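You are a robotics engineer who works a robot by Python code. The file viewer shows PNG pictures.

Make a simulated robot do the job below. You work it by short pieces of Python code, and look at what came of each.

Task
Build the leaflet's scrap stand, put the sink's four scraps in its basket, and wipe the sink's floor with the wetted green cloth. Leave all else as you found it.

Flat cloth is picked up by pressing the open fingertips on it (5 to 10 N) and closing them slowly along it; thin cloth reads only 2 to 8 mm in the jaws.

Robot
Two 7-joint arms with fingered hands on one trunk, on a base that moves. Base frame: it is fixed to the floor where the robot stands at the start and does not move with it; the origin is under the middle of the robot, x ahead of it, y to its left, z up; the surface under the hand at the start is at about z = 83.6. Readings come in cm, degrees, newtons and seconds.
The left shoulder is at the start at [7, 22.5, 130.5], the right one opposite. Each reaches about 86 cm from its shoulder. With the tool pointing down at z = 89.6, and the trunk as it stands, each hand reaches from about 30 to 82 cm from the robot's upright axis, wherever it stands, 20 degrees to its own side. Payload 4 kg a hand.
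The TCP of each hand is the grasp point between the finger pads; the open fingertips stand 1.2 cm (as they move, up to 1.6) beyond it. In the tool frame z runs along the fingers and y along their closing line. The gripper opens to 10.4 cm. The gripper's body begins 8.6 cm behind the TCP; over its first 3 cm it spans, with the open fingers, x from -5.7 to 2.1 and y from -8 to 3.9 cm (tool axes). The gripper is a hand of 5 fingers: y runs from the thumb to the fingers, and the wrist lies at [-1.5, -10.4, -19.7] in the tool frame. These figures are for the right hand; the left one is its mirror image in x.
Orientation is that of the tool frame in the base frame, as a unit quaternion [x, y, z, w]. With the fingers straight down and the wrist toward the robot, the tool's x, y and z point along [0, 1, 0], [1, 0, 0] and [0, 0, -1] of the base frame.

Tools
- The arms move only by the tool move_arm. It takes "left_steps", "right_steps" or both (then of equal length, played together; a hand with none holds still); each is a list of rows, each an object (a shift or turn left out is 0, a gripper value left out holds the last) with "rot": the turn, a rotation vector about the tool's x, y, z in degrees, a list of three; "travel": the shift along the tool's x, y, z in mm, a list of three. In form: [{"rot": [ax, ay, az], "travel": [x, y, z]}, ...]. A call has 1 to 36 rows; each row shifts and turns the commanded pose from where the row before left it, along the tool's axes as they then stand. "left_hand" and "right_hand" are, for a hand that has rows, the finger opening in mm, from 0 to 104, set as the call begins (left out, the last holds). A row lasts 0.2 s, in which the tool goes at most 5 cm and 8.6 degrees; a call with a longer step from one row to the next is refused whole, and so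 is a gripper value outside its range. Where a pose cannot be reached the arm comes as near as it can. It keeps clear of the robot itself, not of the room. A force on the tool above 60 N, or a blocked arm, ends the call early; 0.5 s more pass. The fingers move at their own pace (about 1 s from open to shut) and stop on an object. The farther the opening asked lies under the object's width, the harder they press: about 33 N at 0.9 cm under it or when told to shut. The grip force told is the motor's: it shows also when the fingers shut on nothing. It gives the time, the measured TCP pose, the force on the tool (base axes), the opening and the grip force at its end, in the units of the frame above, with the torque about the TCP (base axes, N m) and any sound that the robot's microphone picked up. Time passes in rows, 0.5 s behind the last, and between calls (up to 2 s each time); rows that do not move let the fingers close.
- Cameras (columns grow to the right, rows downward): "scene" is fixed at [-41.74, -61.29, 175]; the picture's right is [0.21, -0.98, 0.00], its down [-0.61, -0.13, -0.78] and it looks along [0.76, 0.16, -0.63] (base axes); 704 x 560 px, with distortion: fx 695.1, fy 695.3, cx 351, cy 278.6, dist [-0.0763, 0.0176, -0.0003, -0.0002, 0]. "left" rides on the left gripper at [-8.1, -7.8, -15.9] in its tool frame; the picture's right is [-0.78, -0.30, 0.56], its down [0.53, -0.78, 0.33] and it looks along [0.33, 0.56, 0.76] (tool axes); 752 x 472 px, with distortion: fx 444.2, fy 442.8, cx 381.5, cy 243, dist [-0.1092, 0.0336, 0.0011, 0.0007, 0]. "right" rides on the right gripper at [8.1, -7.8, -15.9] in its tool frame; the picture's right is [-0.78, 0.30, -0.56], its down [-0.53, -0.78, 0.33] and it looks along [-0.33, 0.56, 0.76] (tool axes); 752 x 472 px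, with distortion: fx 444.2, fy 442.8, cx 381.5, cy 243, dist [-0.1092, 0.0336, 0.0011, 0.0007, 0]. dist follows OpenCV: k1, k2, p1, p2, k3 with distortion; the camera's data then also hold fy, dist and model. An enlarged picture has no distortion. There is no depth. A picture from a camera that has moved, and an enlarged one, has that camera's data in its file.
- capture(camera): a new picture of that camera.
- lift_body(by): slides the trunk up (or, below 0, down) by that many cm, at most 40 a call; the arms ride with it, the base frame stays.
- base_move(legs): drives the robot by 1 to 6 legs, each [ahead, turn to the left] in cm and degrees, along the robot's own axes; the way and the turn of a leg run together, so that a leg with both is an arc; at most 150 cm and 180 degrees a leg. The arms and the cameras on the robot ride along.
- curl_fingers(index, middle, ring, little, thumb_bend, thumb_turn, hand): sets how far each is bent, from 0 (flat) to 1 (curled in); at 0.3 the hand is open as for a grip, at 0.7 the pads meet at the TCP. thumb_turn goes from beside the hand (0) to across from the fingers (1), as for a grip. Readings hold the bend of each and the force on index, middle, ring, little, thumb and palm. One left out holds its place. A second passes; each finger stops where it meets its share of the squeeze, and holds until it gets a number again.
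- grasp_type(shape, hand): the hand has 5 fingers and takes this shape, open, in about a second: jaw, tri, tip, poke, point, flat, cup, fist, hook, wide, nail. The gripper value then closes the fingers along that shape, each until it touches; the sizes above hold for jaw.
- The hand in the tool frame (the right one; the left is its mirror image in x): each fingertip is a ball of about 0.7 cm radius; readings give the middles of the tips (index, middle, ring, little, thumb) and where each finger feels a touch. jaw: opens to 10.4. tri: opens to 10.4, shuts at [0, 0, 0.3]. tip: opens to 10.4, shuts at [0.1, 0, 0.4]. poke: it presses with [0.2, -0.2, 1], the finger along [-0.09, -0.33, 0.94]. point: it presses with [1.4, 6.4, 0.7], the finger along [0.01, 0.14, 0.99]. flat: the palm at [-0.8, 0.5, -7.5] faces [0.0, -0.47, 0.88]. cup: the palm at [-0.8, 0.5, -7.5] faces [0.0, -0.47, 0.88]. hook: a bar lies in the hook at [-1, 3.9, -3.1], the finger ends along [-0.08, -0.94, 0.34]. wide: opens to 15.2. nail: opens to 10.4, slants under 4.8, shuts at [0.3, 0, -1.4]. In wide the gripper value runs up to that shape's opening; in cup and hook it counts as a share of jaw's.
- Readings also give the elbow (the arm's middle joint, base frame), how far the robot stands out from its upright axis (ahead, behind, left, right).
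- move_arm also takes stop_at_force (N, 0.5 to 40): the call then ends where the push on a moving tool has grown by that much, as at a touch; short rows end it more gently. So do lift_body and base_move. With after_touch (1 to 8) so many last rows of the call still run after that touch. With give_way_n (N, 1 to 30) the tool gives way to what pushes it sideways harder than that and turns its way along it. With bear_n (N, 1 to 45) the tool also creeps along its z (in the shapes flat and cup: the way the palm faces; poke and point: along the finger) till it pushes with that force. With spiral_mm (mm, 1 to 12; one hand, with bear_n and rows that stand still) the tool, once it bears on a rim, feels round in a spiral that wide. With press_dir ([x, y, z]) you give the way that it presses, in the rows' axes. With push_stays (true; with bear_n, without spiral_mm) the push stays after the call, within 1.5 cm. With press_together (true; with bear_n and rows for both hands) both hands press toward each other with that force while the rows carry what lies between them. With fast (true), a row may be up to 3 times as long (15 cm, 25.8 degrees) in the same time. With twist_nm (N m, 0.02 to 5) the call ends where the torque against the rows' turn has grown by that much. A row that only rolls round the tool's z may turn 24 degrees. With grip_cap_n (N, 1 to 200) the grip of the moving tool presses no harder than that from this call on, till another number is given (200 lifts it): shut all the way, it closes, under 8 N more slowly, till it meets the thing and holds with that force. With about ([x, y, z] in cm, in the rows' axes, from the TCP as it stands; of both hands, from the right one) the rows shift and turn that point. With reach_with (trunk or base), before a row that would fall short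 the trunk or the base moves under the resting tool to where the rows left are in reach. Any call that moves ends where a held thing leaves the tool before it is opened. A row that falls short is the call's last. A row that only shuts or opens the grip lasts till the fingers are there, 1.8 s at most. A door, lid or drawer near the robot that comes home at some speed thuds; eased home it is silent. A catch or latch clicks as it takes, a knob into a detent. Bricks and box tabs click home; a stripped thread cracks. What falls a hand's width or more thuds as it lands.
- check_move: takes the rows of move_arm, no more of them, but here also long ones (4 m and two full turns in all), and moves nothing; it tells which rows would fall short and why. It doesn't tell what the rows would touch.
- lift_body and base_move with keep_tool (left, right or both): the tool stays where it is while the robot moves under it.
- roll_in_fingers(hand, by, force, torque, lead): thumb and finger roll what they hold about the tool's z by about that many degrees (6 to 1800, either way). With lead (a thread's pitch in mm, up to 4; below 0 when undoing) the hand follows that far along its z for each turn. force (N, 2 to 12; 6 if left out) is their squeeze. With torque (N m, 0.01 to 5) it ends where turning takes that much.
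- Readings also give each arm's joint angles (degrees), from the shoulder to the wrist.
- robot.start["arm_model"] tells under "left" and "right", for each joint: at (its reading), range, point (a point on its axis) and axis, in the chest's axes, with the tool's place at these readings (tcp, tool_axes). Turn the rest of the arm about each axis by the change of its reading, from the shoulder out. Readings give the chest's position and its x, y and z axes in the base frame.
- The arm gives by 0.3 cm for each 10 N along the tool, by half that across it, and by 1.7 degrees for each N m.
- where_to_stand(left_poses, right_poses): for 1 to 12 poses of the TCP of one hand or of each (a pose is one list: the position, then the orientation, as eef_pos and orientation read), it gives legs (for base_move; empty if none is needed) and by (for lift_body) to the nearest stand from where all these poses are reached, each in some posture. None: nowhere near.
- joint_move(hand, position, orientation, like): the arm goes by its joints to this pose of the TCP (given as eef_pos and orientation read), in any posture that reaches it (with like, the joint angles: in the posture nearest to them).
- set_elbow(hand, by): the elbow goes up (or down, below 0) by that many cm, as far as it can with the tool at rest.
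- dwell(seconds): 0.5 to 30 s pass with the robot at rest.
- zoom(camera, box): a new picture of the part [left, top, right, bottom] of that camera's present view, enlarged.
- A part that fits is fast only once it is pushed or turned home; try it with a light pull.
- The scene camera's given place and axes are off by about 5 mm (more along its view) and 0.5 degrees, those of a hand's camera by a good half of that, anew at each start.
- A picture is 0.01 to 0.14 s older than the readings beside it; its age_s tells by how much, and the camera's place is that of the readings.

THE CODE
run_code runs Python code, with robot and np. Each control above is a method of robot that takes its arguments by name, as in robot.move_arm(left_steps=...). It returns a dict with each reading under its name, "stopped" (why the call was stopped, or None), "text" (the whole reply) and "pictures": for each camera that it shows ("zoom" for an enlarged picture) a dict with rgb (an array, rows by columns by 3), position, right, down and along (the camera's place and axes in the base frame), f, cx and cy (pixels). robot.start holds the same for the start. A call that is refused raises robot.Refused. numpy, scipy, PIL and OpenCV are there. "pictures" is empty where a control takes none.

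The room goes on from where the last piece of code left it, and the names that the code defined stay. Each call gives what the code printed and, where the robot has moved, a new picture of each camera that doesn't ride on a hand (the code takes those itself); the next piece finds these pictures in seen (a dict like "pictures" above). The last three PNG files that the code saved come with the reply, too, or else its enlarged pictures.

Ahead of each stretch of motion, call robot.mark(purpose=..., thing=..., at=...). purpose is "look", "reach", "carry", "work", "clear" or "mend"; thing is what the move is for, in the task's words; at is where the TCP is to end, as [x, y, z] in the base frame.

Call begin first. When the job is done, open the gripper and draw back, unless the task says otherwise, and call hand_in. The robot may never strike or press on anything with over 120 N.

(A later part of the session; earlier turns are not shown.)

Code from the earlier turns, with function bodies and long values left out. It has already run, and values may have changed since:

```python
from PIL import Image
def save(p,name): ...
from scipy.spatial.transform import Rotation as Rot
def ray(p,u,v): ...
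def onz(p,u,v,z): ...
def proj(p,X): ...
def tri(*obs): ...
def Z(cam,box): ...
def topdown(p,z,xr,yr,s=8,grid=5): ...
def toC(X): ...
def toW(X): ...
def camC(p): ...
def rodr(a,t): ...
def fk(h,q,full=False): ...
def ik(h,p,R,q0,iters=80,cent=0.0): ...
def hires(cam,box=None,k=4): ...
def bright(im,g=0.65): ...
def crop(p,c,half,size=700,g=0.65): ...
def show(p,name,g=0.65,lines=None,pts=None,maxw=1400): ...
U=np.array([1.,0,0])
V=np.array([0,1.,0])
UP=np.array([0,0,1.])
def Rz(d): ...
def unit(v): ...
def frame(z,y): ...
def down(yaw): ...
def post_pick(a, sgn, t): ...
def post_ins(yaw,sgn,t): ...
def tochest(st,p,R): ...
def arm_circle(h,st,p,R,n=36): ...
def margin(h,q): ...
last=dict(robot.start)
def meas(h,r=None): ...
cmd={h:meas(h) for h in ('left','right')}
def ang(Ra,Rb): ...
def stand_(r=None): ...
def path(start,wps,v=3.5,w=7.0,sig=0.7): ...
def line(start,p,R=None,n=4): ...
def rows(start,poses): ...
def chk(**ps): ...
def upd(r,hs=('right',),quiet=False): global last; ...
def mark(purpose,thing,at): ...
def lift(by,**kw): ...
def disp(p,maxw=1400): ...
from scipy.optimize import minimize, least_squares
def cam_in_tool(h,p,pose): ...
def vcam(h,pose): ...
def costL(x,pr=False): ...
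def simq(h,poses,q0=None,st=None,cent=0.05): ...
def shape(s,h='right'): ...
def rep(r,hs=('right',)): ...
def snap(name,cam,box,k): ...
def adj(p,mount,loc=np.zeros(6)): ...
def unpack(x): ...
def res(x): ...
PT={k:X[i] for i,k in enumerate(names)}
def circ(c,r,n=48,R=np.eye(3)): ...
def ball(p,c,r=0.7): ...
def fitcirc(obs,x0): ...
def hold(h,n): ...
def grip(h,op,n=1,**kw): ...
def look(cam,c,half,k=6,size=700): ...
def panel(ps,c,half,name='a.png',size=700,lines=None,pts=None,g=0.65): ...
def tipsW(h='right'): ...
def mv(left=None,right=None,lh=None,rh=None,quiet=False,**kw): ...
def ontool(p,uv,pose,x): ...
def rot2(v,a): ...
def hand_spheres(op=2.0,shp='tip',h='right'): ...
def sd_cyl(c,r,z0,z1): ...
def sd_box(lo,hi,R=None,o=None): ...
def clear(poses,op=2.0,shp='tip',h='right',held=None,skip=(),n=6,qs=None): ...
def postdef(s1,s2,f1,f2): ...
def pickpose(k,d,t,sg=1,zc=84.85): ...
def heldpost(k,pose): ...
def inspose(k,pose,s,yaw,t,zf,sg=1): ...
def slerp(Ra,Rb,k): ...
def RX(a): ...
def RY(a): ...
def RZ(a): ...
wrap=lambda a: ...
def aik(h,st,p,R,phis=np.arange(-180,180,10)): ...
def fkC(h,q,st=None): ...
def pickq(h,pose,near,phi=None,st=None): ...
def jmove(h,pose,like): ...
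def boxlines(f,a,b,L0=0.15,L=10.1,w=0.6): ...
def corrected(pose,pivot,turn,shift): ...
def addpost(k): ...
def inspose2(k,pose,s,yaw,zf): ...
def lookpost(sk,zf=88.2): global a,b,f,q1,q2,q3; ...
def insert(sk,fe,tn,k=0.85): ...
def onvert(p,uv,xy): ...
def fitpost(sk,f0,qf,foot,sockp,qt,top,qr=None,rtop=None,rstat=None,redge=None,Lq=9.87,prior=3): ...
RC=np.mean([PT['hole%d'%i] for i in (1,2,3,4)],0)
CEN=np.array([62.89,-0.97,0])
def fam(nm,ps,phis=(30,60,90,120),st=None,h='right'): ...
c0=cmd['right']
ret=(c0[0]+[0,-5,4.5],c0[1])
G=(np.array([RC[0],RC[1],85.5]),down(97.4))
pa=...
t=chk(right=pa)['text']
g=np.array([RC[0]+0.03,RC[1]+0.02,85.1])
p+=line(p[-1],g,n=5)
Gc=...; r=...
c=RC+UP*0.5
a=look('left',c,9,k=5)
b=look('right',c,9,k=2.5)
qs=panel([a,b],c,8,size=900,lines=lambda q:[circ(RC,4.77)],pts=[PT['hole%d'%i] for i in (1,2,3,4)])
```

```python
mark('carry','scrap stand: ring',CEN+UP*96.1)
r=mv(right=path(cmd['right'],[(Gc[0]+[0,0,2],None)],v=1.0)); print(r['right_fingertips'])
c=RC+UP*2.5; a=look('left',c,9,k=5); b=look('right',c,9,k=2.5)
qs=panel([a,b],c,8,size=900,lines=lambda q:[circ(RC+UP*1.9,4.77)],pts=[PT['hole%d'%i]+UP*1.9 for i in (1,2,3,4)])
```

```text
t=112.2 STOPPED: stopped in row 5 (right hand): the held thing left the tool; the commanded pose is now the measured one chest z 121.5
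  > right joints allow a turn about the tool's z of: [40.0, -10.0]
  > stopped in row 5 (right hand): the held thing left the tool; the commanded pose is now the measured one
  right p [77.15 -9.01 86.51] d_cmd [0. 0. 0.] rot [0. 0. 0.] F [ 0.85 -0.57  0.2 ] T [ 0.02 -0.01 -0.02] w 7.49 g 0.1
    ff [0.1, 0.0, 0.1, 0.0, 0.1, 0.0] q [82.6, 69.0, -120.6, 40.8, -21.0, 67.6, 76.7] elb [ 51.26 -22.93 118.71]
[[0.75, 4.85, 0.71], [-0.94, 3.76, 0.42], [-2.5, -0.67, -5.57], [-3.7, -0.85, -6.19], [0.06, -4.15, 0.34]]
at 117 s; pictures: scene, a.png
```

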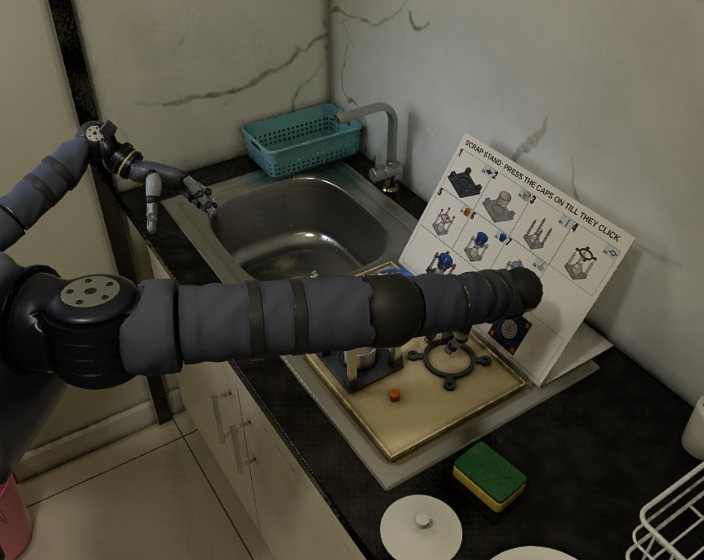

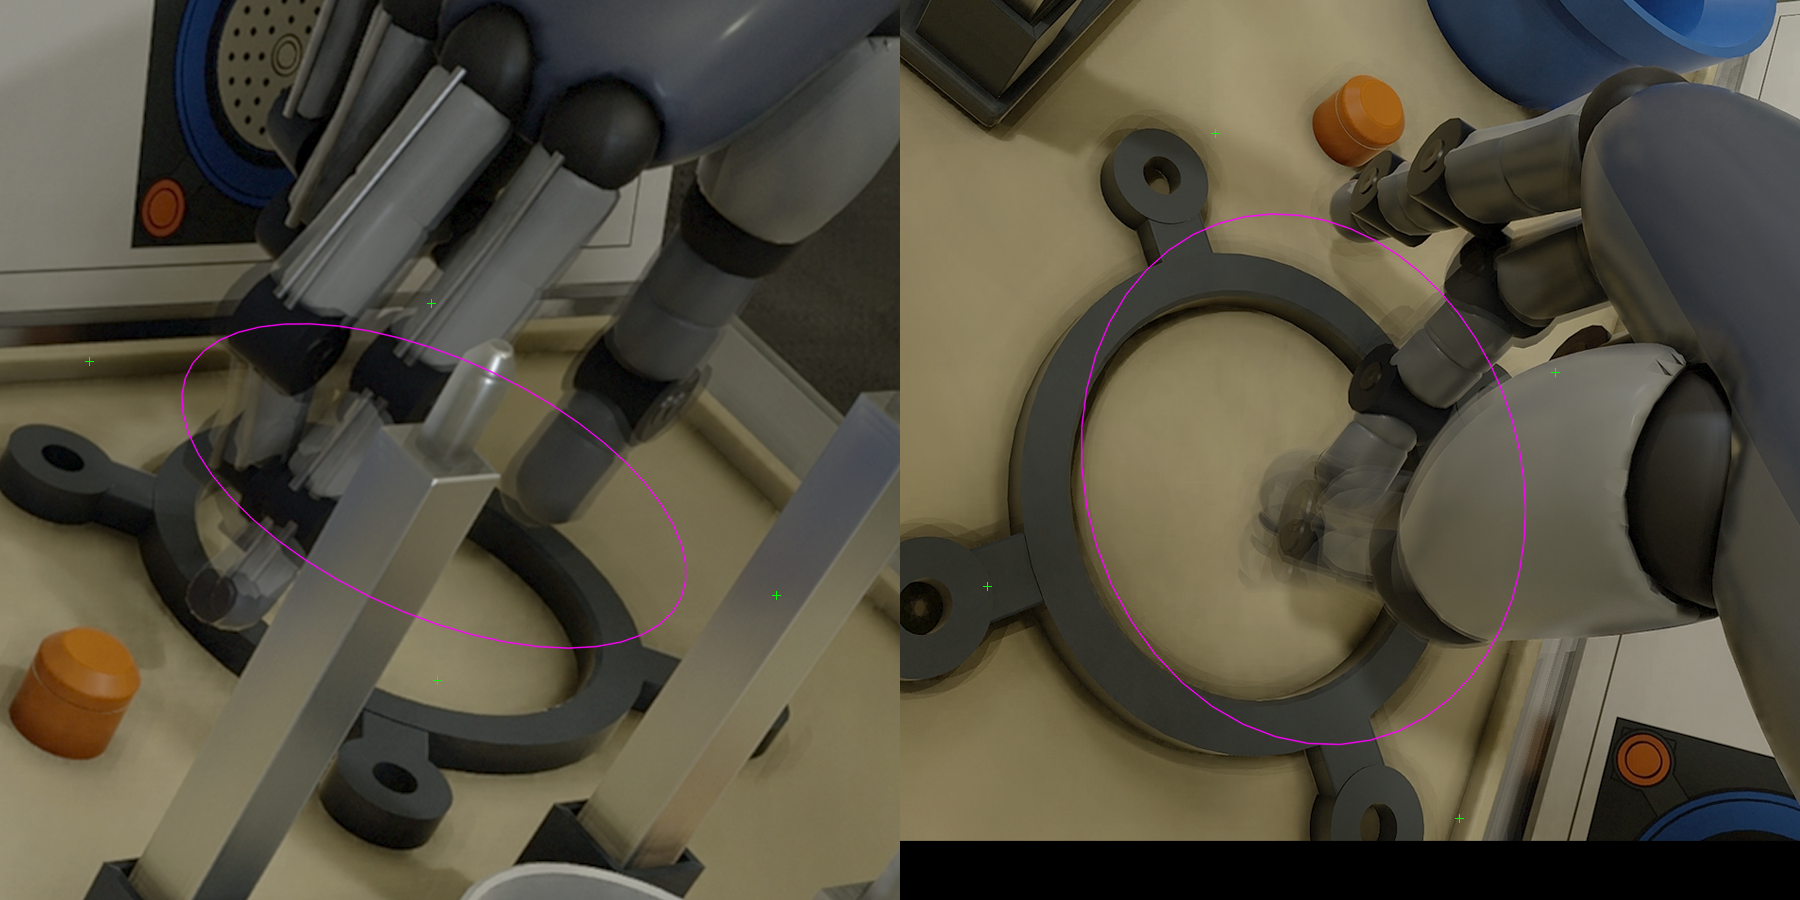

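```python
h1=onz(qs[0],395,777,84.74); h2=onz(qs[0],63,457,84.74); print(h1,h2,onz(qs[1],261,174,84.74),onz(qs[1],21,606,84.74),onz(qs[1],478,825,84.74))
ryaw=np.degrees(np.arctan2(*(h2-h1)[[1,0]])); RC2=(h1+h2)/2-Rz(ryaw)@V*4.61; print(ryaw,RC2)
yw=84; Y=Rz(yw)@U; pin=RC2-Y*4.32; print(pin)
mark('mend','scrap stand: ring',[pin[0],pin[1],83.6])
r=mv(right=path(cmd['right'],[(cmd['right'][0]+UP*1.2,None),(np.array([pin[0],pin[1],88.]),down(yw))],v=2),rh=60)
shape('nail')
r=mv(right=path(cmd['right'],[(np.array([pin[0],pin[1],86.]),down(yw))],v=0.7),rh=20); print(r['right_fingertips'],tipsW()[[0,4]])
c=pin+UP*2.5; a=look('left',c,6); b=look('right',c,6,k=3); s=look('scene',c,6)
qs=panel([a,b,s],c,5,size=640,lines=lambda q:[circ(RC2,4.77),circ(RC2,3.87)]+[(ball(q,t),(0,255,0)) for t in tipsW()[[0,4]]])
```

```text
[71.64 -5.33 84.74] [80.84 -4.33 84.74] [71.69 -5.4  84.74] [ 72.71 -14.65  84.74] [ 81.93 -13.54  84.74]
6.186173837797139 [76.74 -9.41 84.74]
[ 76.29 -13.71  84.74]
t=118.5  chest z 121.5
  > right joints allow a turn about the tool's z of: [40.0, -30.0]
  right p [ 76.15 -13.78  88.18] d_cmd [-0.14 -0.07  0.18] rot [0.11 0.04 0.07] F [ 0.35 -0.64 -0.2 ] T [ 0.02 -0.04  0.  ] w 5.96 g 0.0
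    ff [0.1, 0.0, 0.0, 0.0, 0.1, 0.1] q [90.0, 81.3, -121.6, 54.2, -28.4, 58.6, 88.8] elb [ 48.61 -28.88 120.66]
t=119.4  chest z 121.5
  right p [ 76.14 -13.77  88.17] d_cmd [-0.14 -0.07  0.17] rot [0.11 0.04 0.07] F [ 0.14 -0.57  0.  ] T [ 0.02  0.01 -0.01] w 9.36 g 0.0
    ff [0.0, 0.0, 0.0, 0.1, 0.1, 0.1] q [89.9, 81.3, -121.6, 54.1, -28.4, 58.7, 88.7] elb [ 48.61 -28.88 120.66]
tips [[0.0, 5.98, 0.21], [-0.79, -0.34, -4.49], [-2.5, -0.69, -5.53], [-3.6, -0.84, -6.2], [-0.09, -5.92, 0.12]] bend [0.3, 0.92, 0.95, 0.96, 0.33, 0.98]
t=123.1  chest z 121.5
  > right joints allow a turn about the tool's z of: [30.0, -30.0]
  right p [ 76.13 -13.88  85.9 ] d_cmd [-0.15 -0.17 -0.1 ] rot [0.11 0.04 0.07] F [-0.49  0.21 -0.3 ] T [-0.01  0.04 -0.04] w 2.06 g 0.1
    ff [0.0, 0.1, 0.1, 0.0, 0.1, 0.0] q [84.6, 79.0, -121.5, 51.3, -22.7, 57.4, 84.4] elb [ 49.46 -28.13 119.78]
[[0.32, 1.68, -1.43], [-0.94, -0.34, -4.71], [-2.5, -0.69, -5.53], [-3.6, -0.84, -6.2], [0.22, -1.76, -1.48]] [[ 75.99 -12.18  87.33]
 [ 75.73 -15.61  87.38]]
at 123 s; pictures: scene, a.png
```

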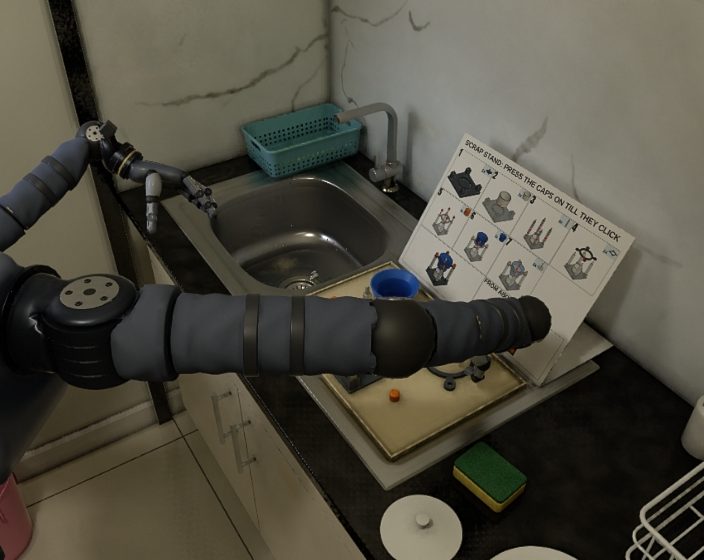

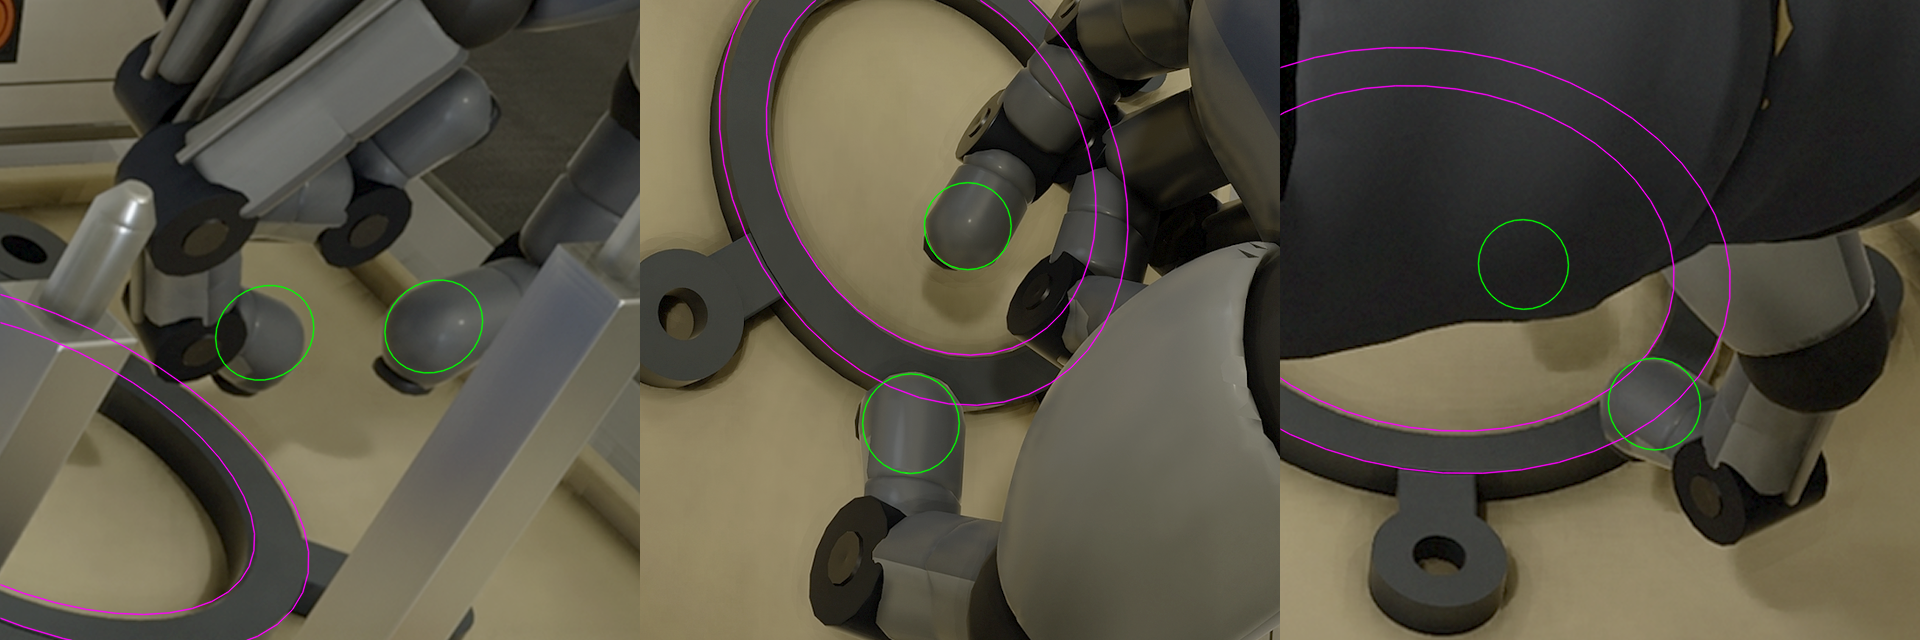

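```python
g=np.array([pin[0]+0.1,pin[1]+0.08,83.2])
p=line(cmd['right'],g+UP*0.9,n=4); p+=line(p[-1],g,n=5)
r=mv(right=p,stop_at_force=3); print(r['right_fingertips'],tipsW()[[0,4]])
if cmd['right'][0][2]<83.8:
    r=grip('right',0,n=5,grip_cap_n=6,bear_n=3); print(r['right_fingertips'])
    Gc=cmd['right']
c=pin+UP*0.3; a=look('left',c,6); b=look('right',c,6,k=3)
qs=panel([a,b],c,4,size=800,lines=lambda q:[circ(RC2,4.77),circ(RC2,3.87)])
```

```text
t=125.7 STOPPED: stopped in row 9 (right hand): the force on the tool changed by as much as was asked; the commanded pose now lies on the row's line, as far along as the tool got chest z 121.5
  > right_touch: [[0.62, 1.28, -0.66], -, -, -, -]
  > right joints allow a turn about the tool's z of: [30.0, -20.0]
  > stopped in row 9 (right hand): the force on the tool changed by as much as was asked; the commanded pose now lies on the row's line, as far along as the tool got
  right p [ 76.11 -13.83  83.43] d_cmd [-0.27 -0.2  -0.  ] rot [0.11 0.04 0.07] F [0.35 0.21 2.2 ] T [ 0.01 -0.02  0.01] w 2.01 g 0.1
    ff [2.0, 0.0, 0.0, 0.0, 0.1, 0.0] q [78.4, 76.1, -120.6, 47.7, -16.6, 56.6, 80.0] elb [ 49.74 -26.91 118.66]
[[0.32, 1.68, -1.43], [-0.94, -0.34, -4.71], [-2.5, -0.69, -5.53], [-3.6, -0.84, -6.2], [0.22, -1.76, -1.48]] [[ 75.97 -12.13  84.86]
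 [ 75.71 -15.56  84.91]]
t=127.7  chest z 121.5
  > left_mean force: [-0.11, 0.06, 0.06]
  > right_mean force: [0.66, 0.15, 2.3]
  > right_touch: [[0.42, 0.55, -0.95], -, -, -, [0.32, -0.66, -1.44]]
  > right joints allow a turn about the tool's z of: [30.0, -20.0]
  right p [ 76.08 -13.86  83.41] d_cmd [0. 0. 0.] rot [0.22 0.08 0.07] F [-0.78  0.49  3.8 ] T [ 0.02 -0.02  0.  ] w 0.52 g 6.1
    ff [7.3, 0.0, 0.0, 0.0, 4.9, 0.0] q [78.3, 76.2, -120.6, 47.7, -16.5, 56.6, 80.0] elb [ 49.74 -26.91 118.66]
[[0.41, 0.73, -1.4], [-0.92, -0.39, -5.56], [-2.5, -0.59, -6.35], [-3.73, -0.73, -6.98], [0.32, -1.24, -1.63]]
at 128 s; pictures: scene, a.png
```

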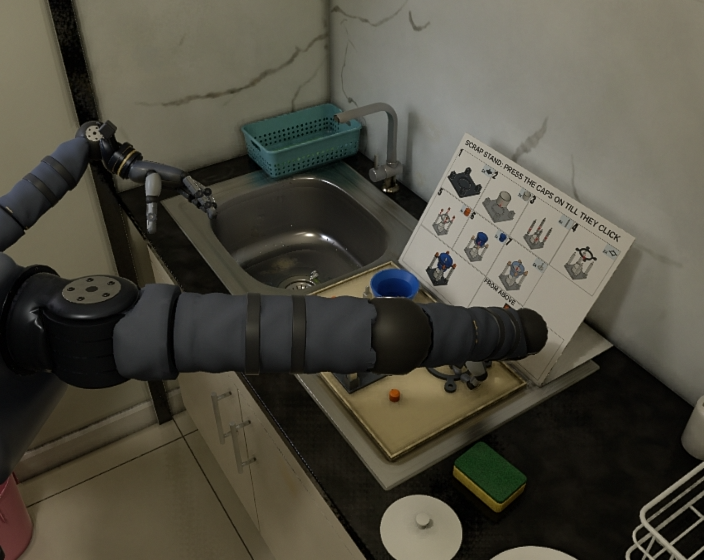

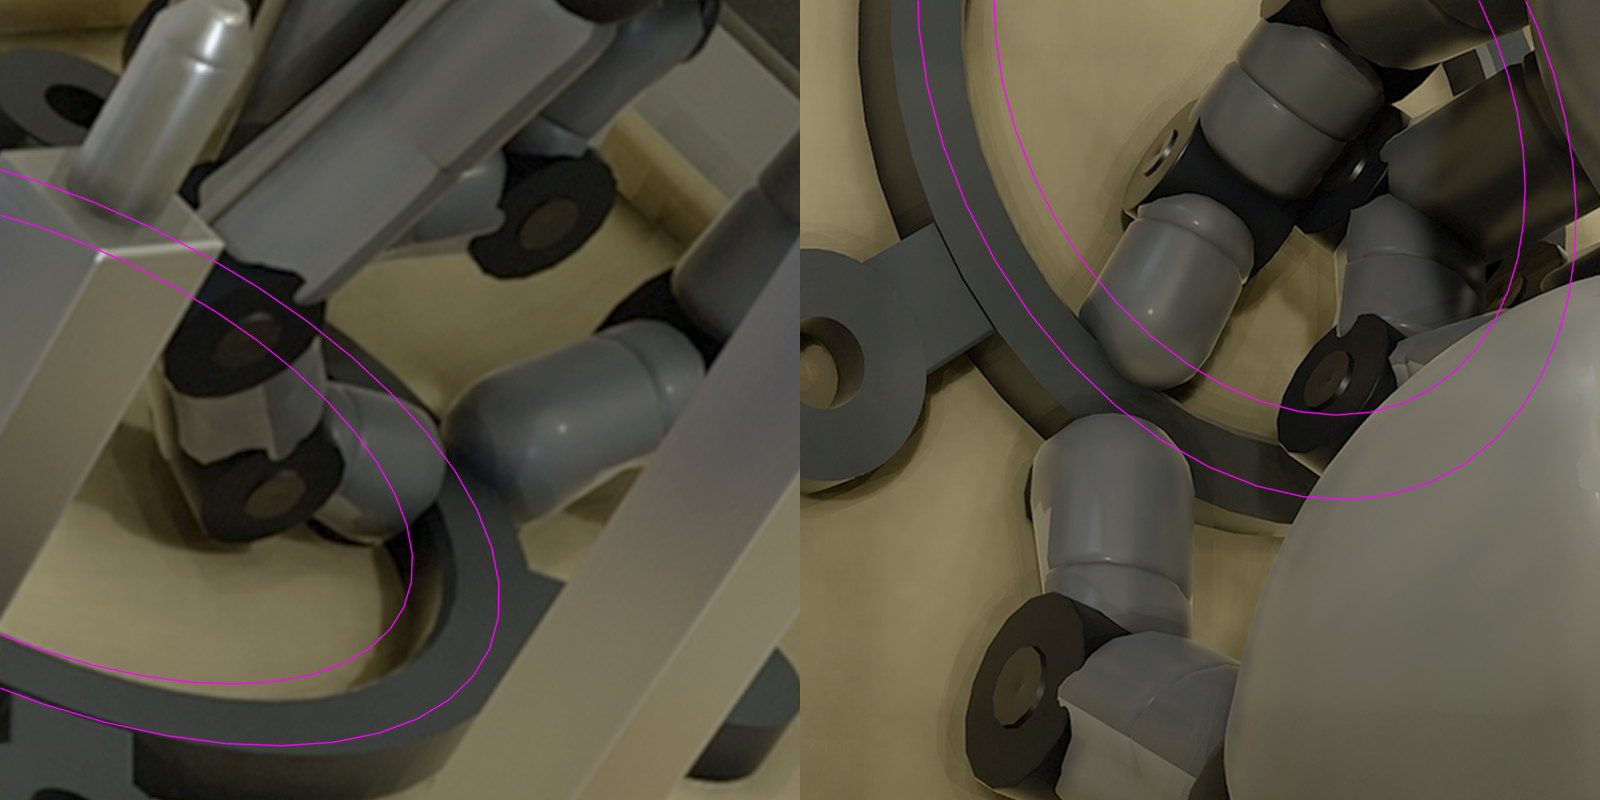

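```python
r=mv(right=line(cmd['right'],Gc[0]+UP*1.6,n=2)); print(r['right_fingertips'])
c=RC2+UP*1.5; a=look('left',c,9,k=5); b=look('right',c,9,k=2.5)
qs=panel([a,b],c,8,size=900,lines=lambda q:[circ(RC2+UP*1.5,4.77)])
```

```text
t=128.7  chest z 121.5
  > right_touch: [[0.21, 0.15, -1.07], -, -, -, [0.04, -0.64, -1.1]]
  > right joints allow a turn about the tool's z of: [30.0, -30.0]
  right p [ 75.99 -13.79  84.72] d_cmd [-0.1   0.07 -0.29] rot [0.22 0.08 0.18] F [-0.99  0.57 -0.9 ] T [-0.05 -0.05 -0.02] w 0.48 g 6.2
    ff [4.1, 0.0, 0.1, 0.0, 4.2, 0.1] q [81.5, 77.9, -120.6, 50.0, -20.3, 56.9, 82.6] elb [ 49.36 -27.48 119.4 ]
[[0.41, 0.73, -1.4], [-0.86, -0.32, -5.78], [-2.56, -0.5, -6.54], [-3.72, -0.58, -7.09], [0.32, -1.24, -1.63]]
at 129 s; pictures: scene, a.png
```

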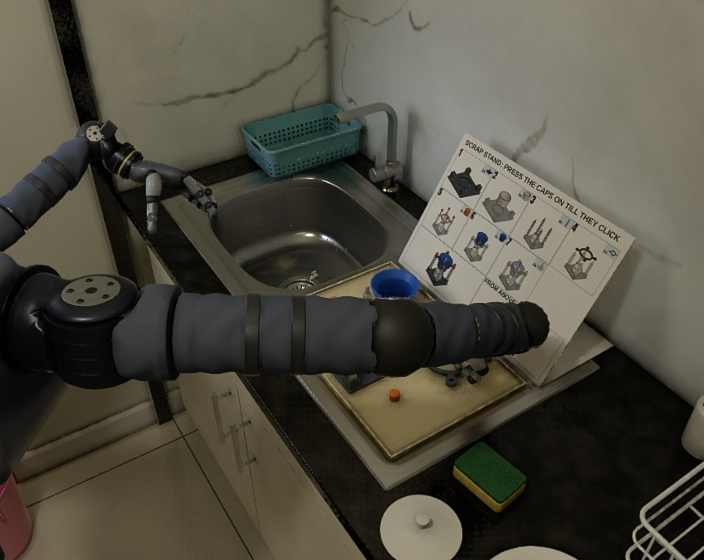

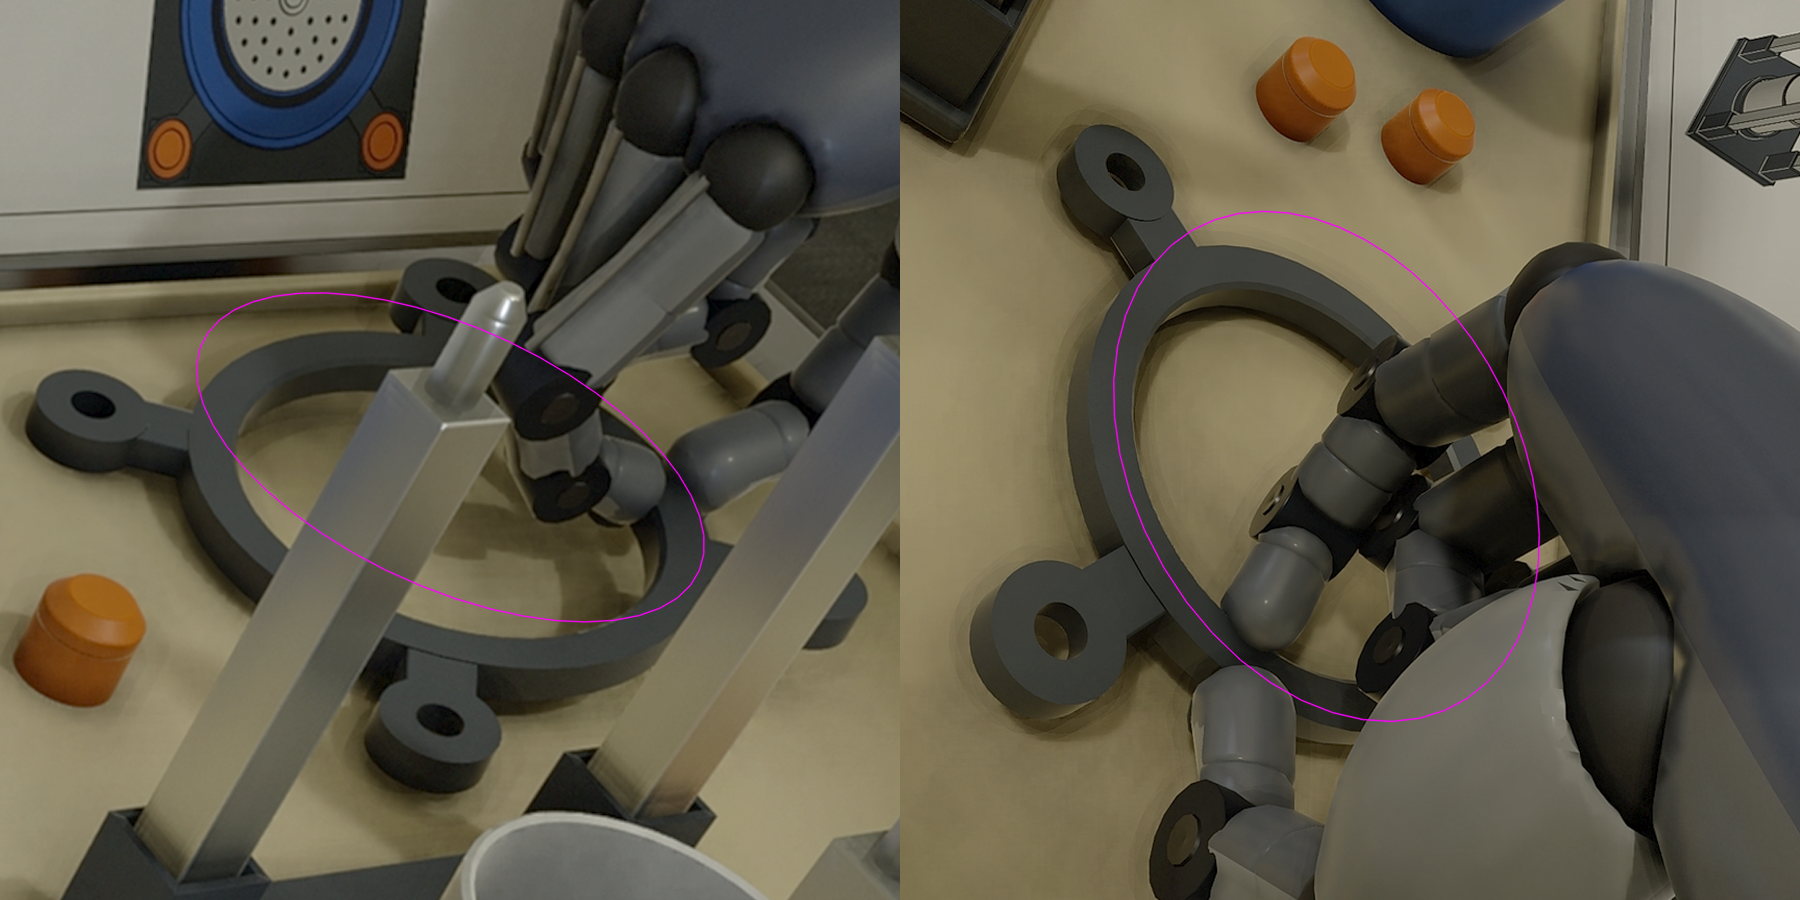

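```python
def fitring(obs,c0,yaw0,pr=30):
    """obs: list of (picture, hole index 1..4, uv); gives centre of the top face and the turn"""
    H={1:(-1,1),2:(1,1),3:(1,-1),4:(-1,-1)}
    def Rm(x): return Rot.from_rotvec(np.radians(x[3:6])).as_matrix()@Rz(yaw0)
    def r(x): return np.r_[np.concatenate([(proj(p,c0+x[:3]+Rm(x)@np.array([*H[k],0])*4.61)[0]-uv)/2 for p,k,uv in obs]),x[3:6]/pr,x[:3]/5]
    s=least_squares(r,np.zeros(6)); print('ring centre',c0+s.x[:3],'turn',s.x[3:],'rms %.2f'%np.sqrt(np.mean(s.fun**2))); return c0+s.x[:3],Rm(s.x)
fitring([(qs[0],1,(440,720)),(qs[0],2,(93,404)),(qs[0],3,(455,289)),(qs[1],1,(225,171)),(qs[1],4,(161,630))],RC2,ryaw)
r=mv(right=hold('right',1)+line(cmd['right'],cmd['right'][0]+UP*1.6,n=2),grip_cap_n=13); print(r['right_fingertips'])
c=RC2+UP*2; a=look('left',c,9,k=5); b=look('right',c,9,k=2.5)
qs=panel([a,b],c,8,size=900)
```

```text
ring centre [76.54 -9.67 85.54] turn [-6.96  0.58  1.12] rms 0.96
t=129.7  chest z 121.5
  > right_touch: [[0.21, 0.29, -0.93], -, -, -, [0.13, -0.44, -0.85]]
  > right joints allow a turn about the tool's z of: [30.0, -30.0]
  right p [ 76.16 -13.91  86.63] d_cmd [ 0.08 -0.05  0.02] rot [0.   0.   0.18] F [-0.21  0.21  0.4 ] T [-0.    0.01  0.03] w 0.24 g 12.8
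    ff [10.7, 0.0, 0.0, 0.0, 10.7, 0.1] q [85.3, 79.8, -120.2, 52.2, -25.0, 57.8, 86.0] elb [ 48.92 -28.31 119.69]
[[0.49, 0.61, -1.32], [-0.85, -0.18, -5.87], [-2.57, -0.39, -6.49], [-3.72, -0.58, -7.09], [0.18, -1.03, -1.49]]
at 130 s; pictures: scene, a.png
```

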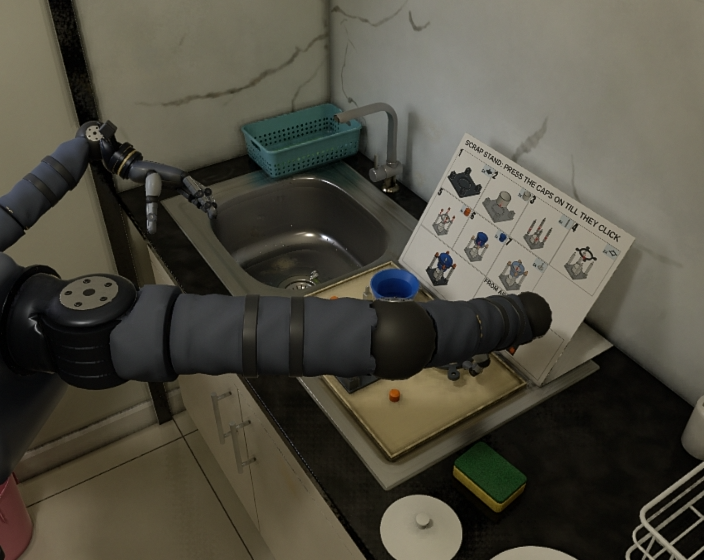

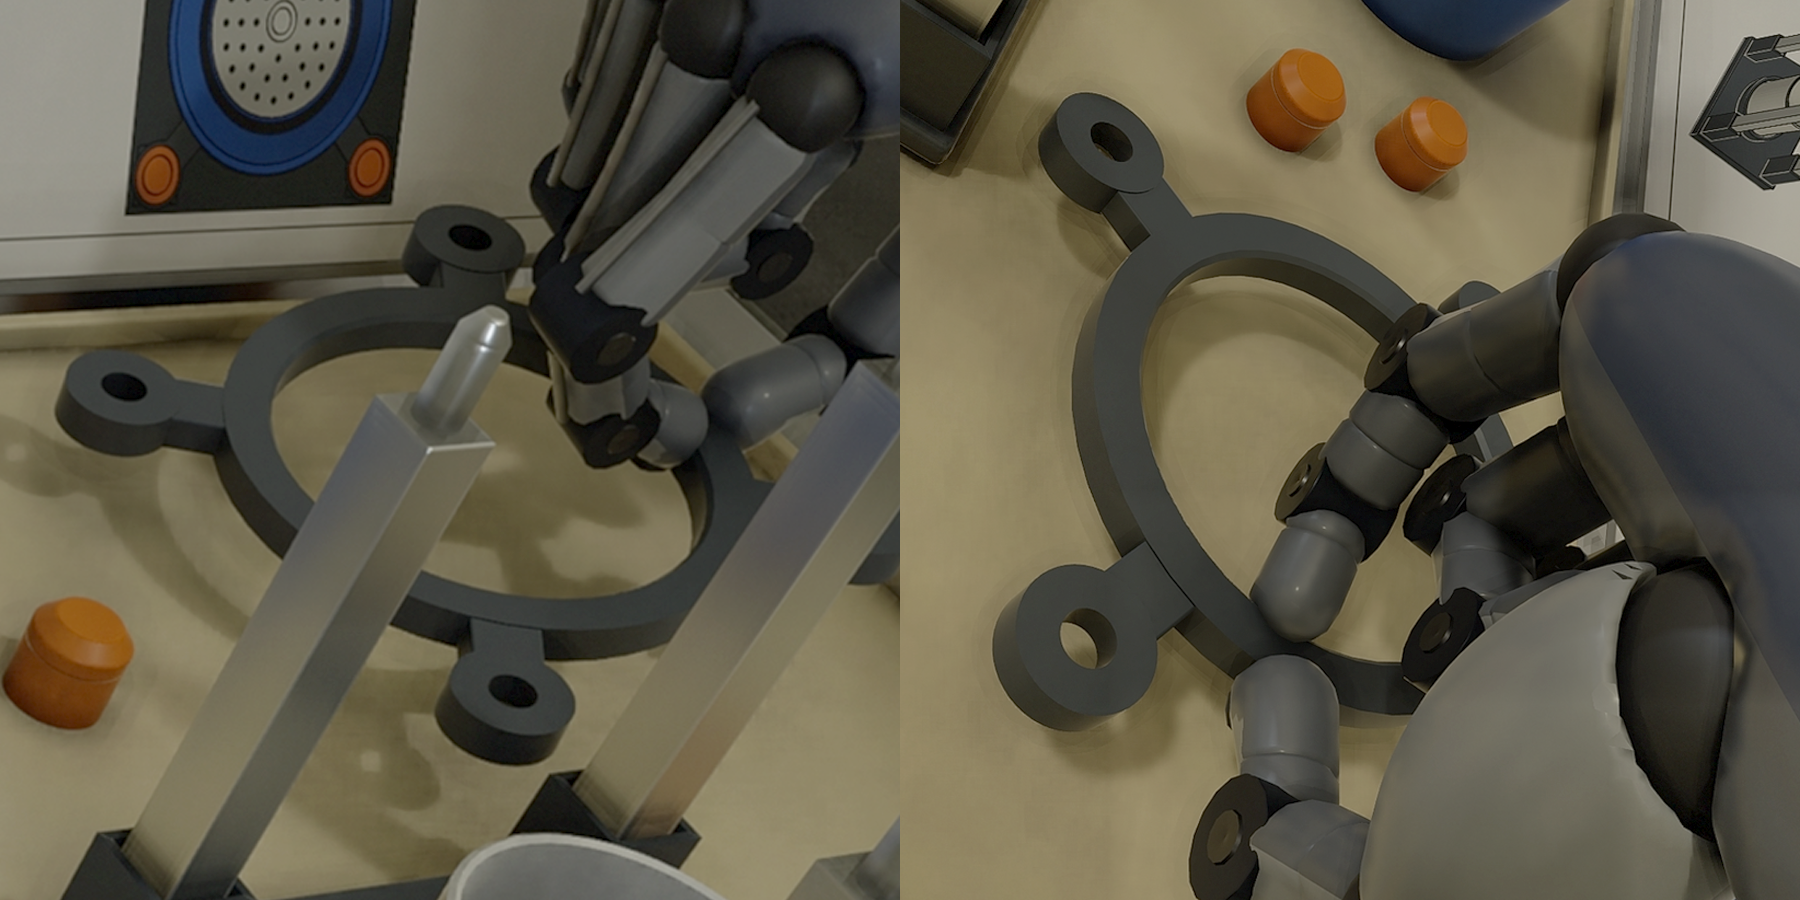

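```python
rc,rR=fitring([(qs[0],1,(513,690)),(qs[0],2,(123,386)),(qs[0],3,(470,237)),(qs[1],1,(211,141)),(qs[1],4,(188,637))],RC2,ryaw)
r=upd(robot.dwell(seconds=2)); print(r['right_fingertips'])
b2=look('right',c,9,k=2.5); q=crop(b2,c,8,900)
Image.fromarray(np.hstack([show(q,None),np.clip(np.abs(q['rgb'].astype(int)-qs[1]['rgb'].astype(int))*5,0,255).astype(np.uint8)])).save('a.png')
```

```text
ring centre [76.21 -9.7  87.11] turn [-8.42  0.38  5.67] rms 0.38
t=131.7  chest z 121.5
  > left_mean force: [-0.03, 0.09, 0.1]
  > right_mean force: [-0.09, -0.04, -0.33]
  > right_touch: [[0.22, 0.2, -0.88], -, -, -, [0.09, -0.55, -0.88]]
  right p [ 76.18 -13.89  86.6 ] d_cmd [ 0.09 -0.04 -0.01] rot [ 0.04 -0.11  0.07] F [0.57 0.42 0.8 ] T [-0.04  0.02 -0.03] w 0.19 g 12.6
    ff [11.0, 0.0, 0.1, 0.1, 10.9, 0.0] q [85.2, 79.7, -120.2, 52.1, -24.9, 57.8, 85.9] elb [ 48.92 -28.31 119.69]
[[0.37, 0.7, -1.33], [-0.85, -0.18, -5.87], [-2.57, -0.39, -6.49], [-3.72, -0.58, -7.09], [0.38, -1.16, -1.38]]
at 132 s; pictures: scene, a.png
```

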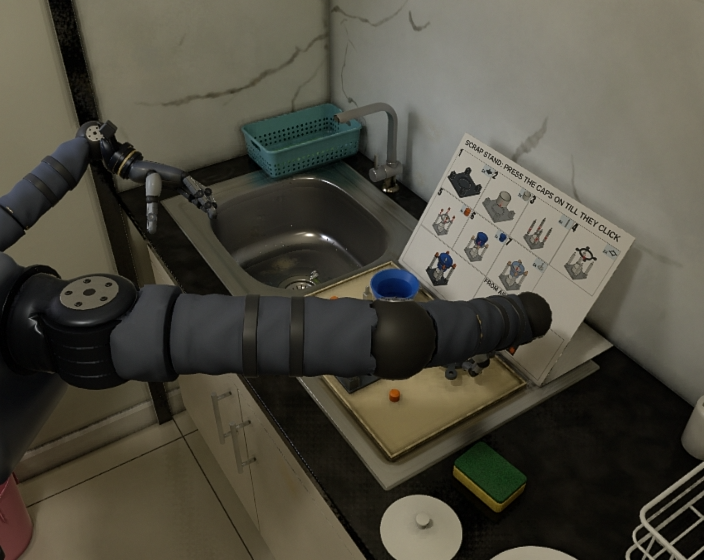

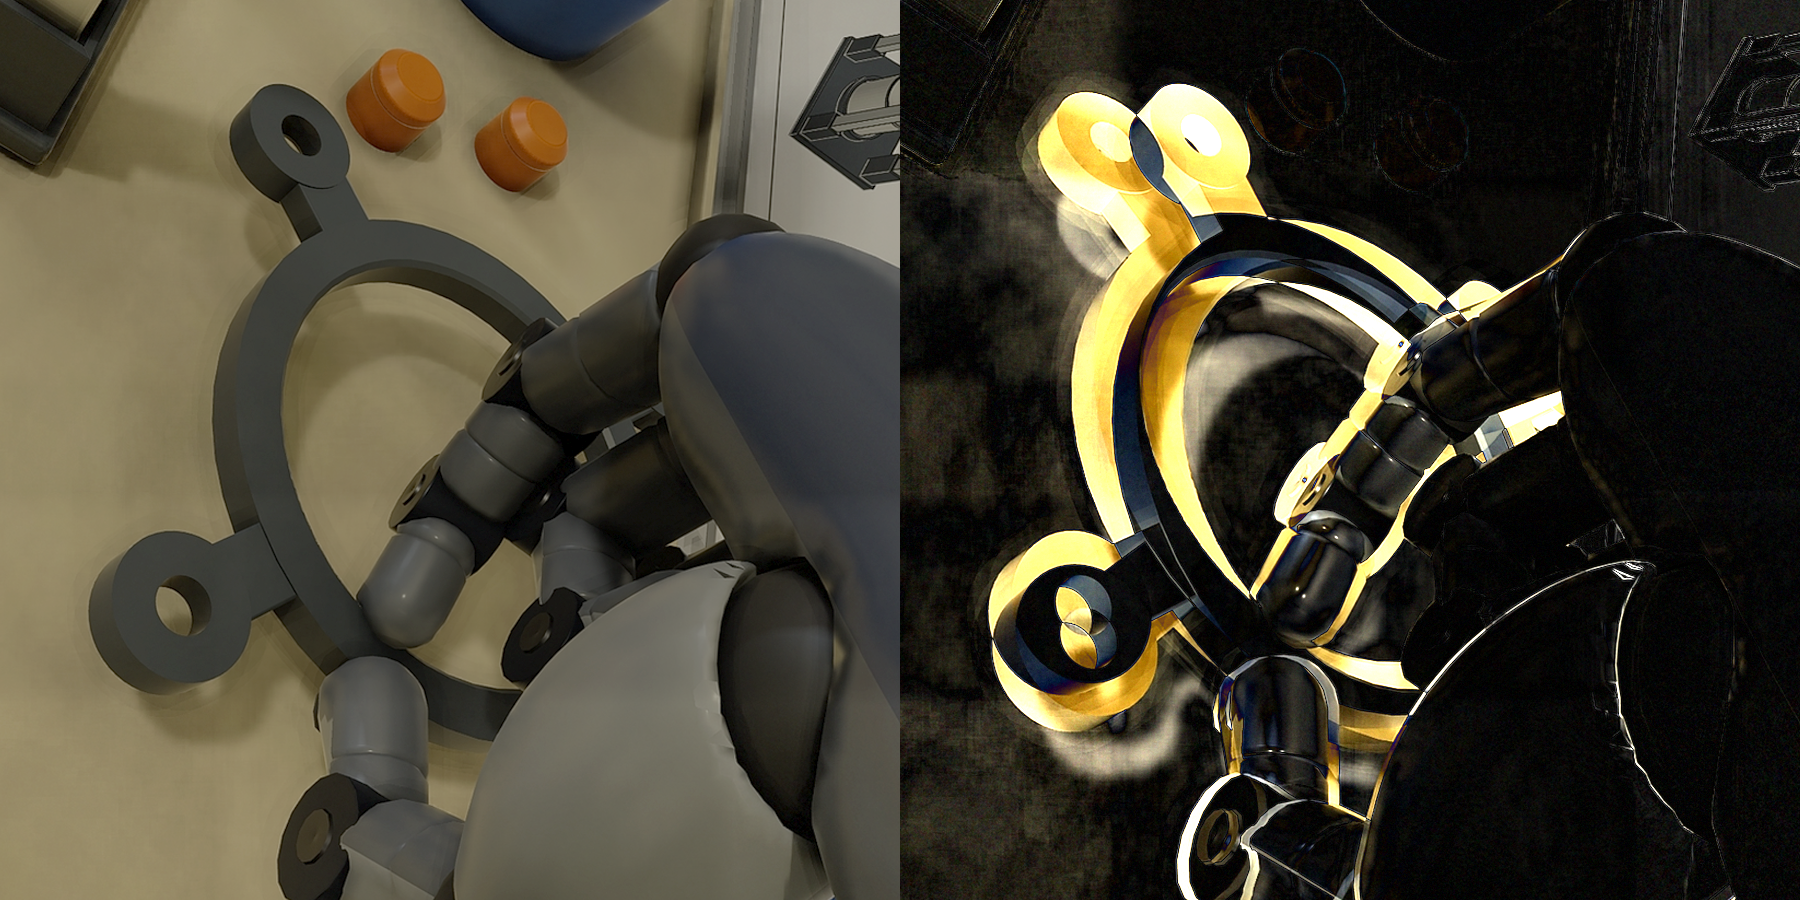

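```python
qprev=q
r=upd(robot.dwell(seconds=2)); print(r['right_fingertips'])
b2=look('right',c,9,k=2.5); q=crop(b2,c,8,900); a=look('left',c,9,k=5); ql=crop(a,c,8,900)
Image.fromarray(np.hstack([show(q,None),np.clip(np.abs(q['rgb'].astype(int)-qprev['rgb'].astype(int))*5,0,255).astype(np.uint8)])).save('a.png'); show(ql,'b.png')
```

```text
t=133.7  chest z 121.5
  > left_mean force: [-0.09, 0.17, 0.17]
  > right_mean force: [0.04, -0.01, -0.13]
  > right_touch: [[-0.01, 0.25, -0.89], -, -, -, [0.03, -0.61, -0.85]]
  right p [ 76.18 -13.89  86.6 ] d_cmd [ 0.09 -0.04 -0.01] rot [ 0.04 -0.11  0.07] F [0.35 0.64 0.3 ] T [-0.02  0.01  0.01] w 0.31 g 6.6
    ff [5.5, 0.0, 0.1, 0.0, 5.2, 0.0] q [85.2, 79.7, -120.2, 52.1, -24.9, 57.8, 85.9] elb [ 48.92 -28.31 119.69]
[[0.4, 0.67, -1.37], [-0.85, -0.18, -5.87], [-2.5, -0.44, -6.6], [-3.72, -0.58, -7.09], [0.33, -1.18, -1.53]]
at 134 s; pictures: scene, a.png, b.png
```

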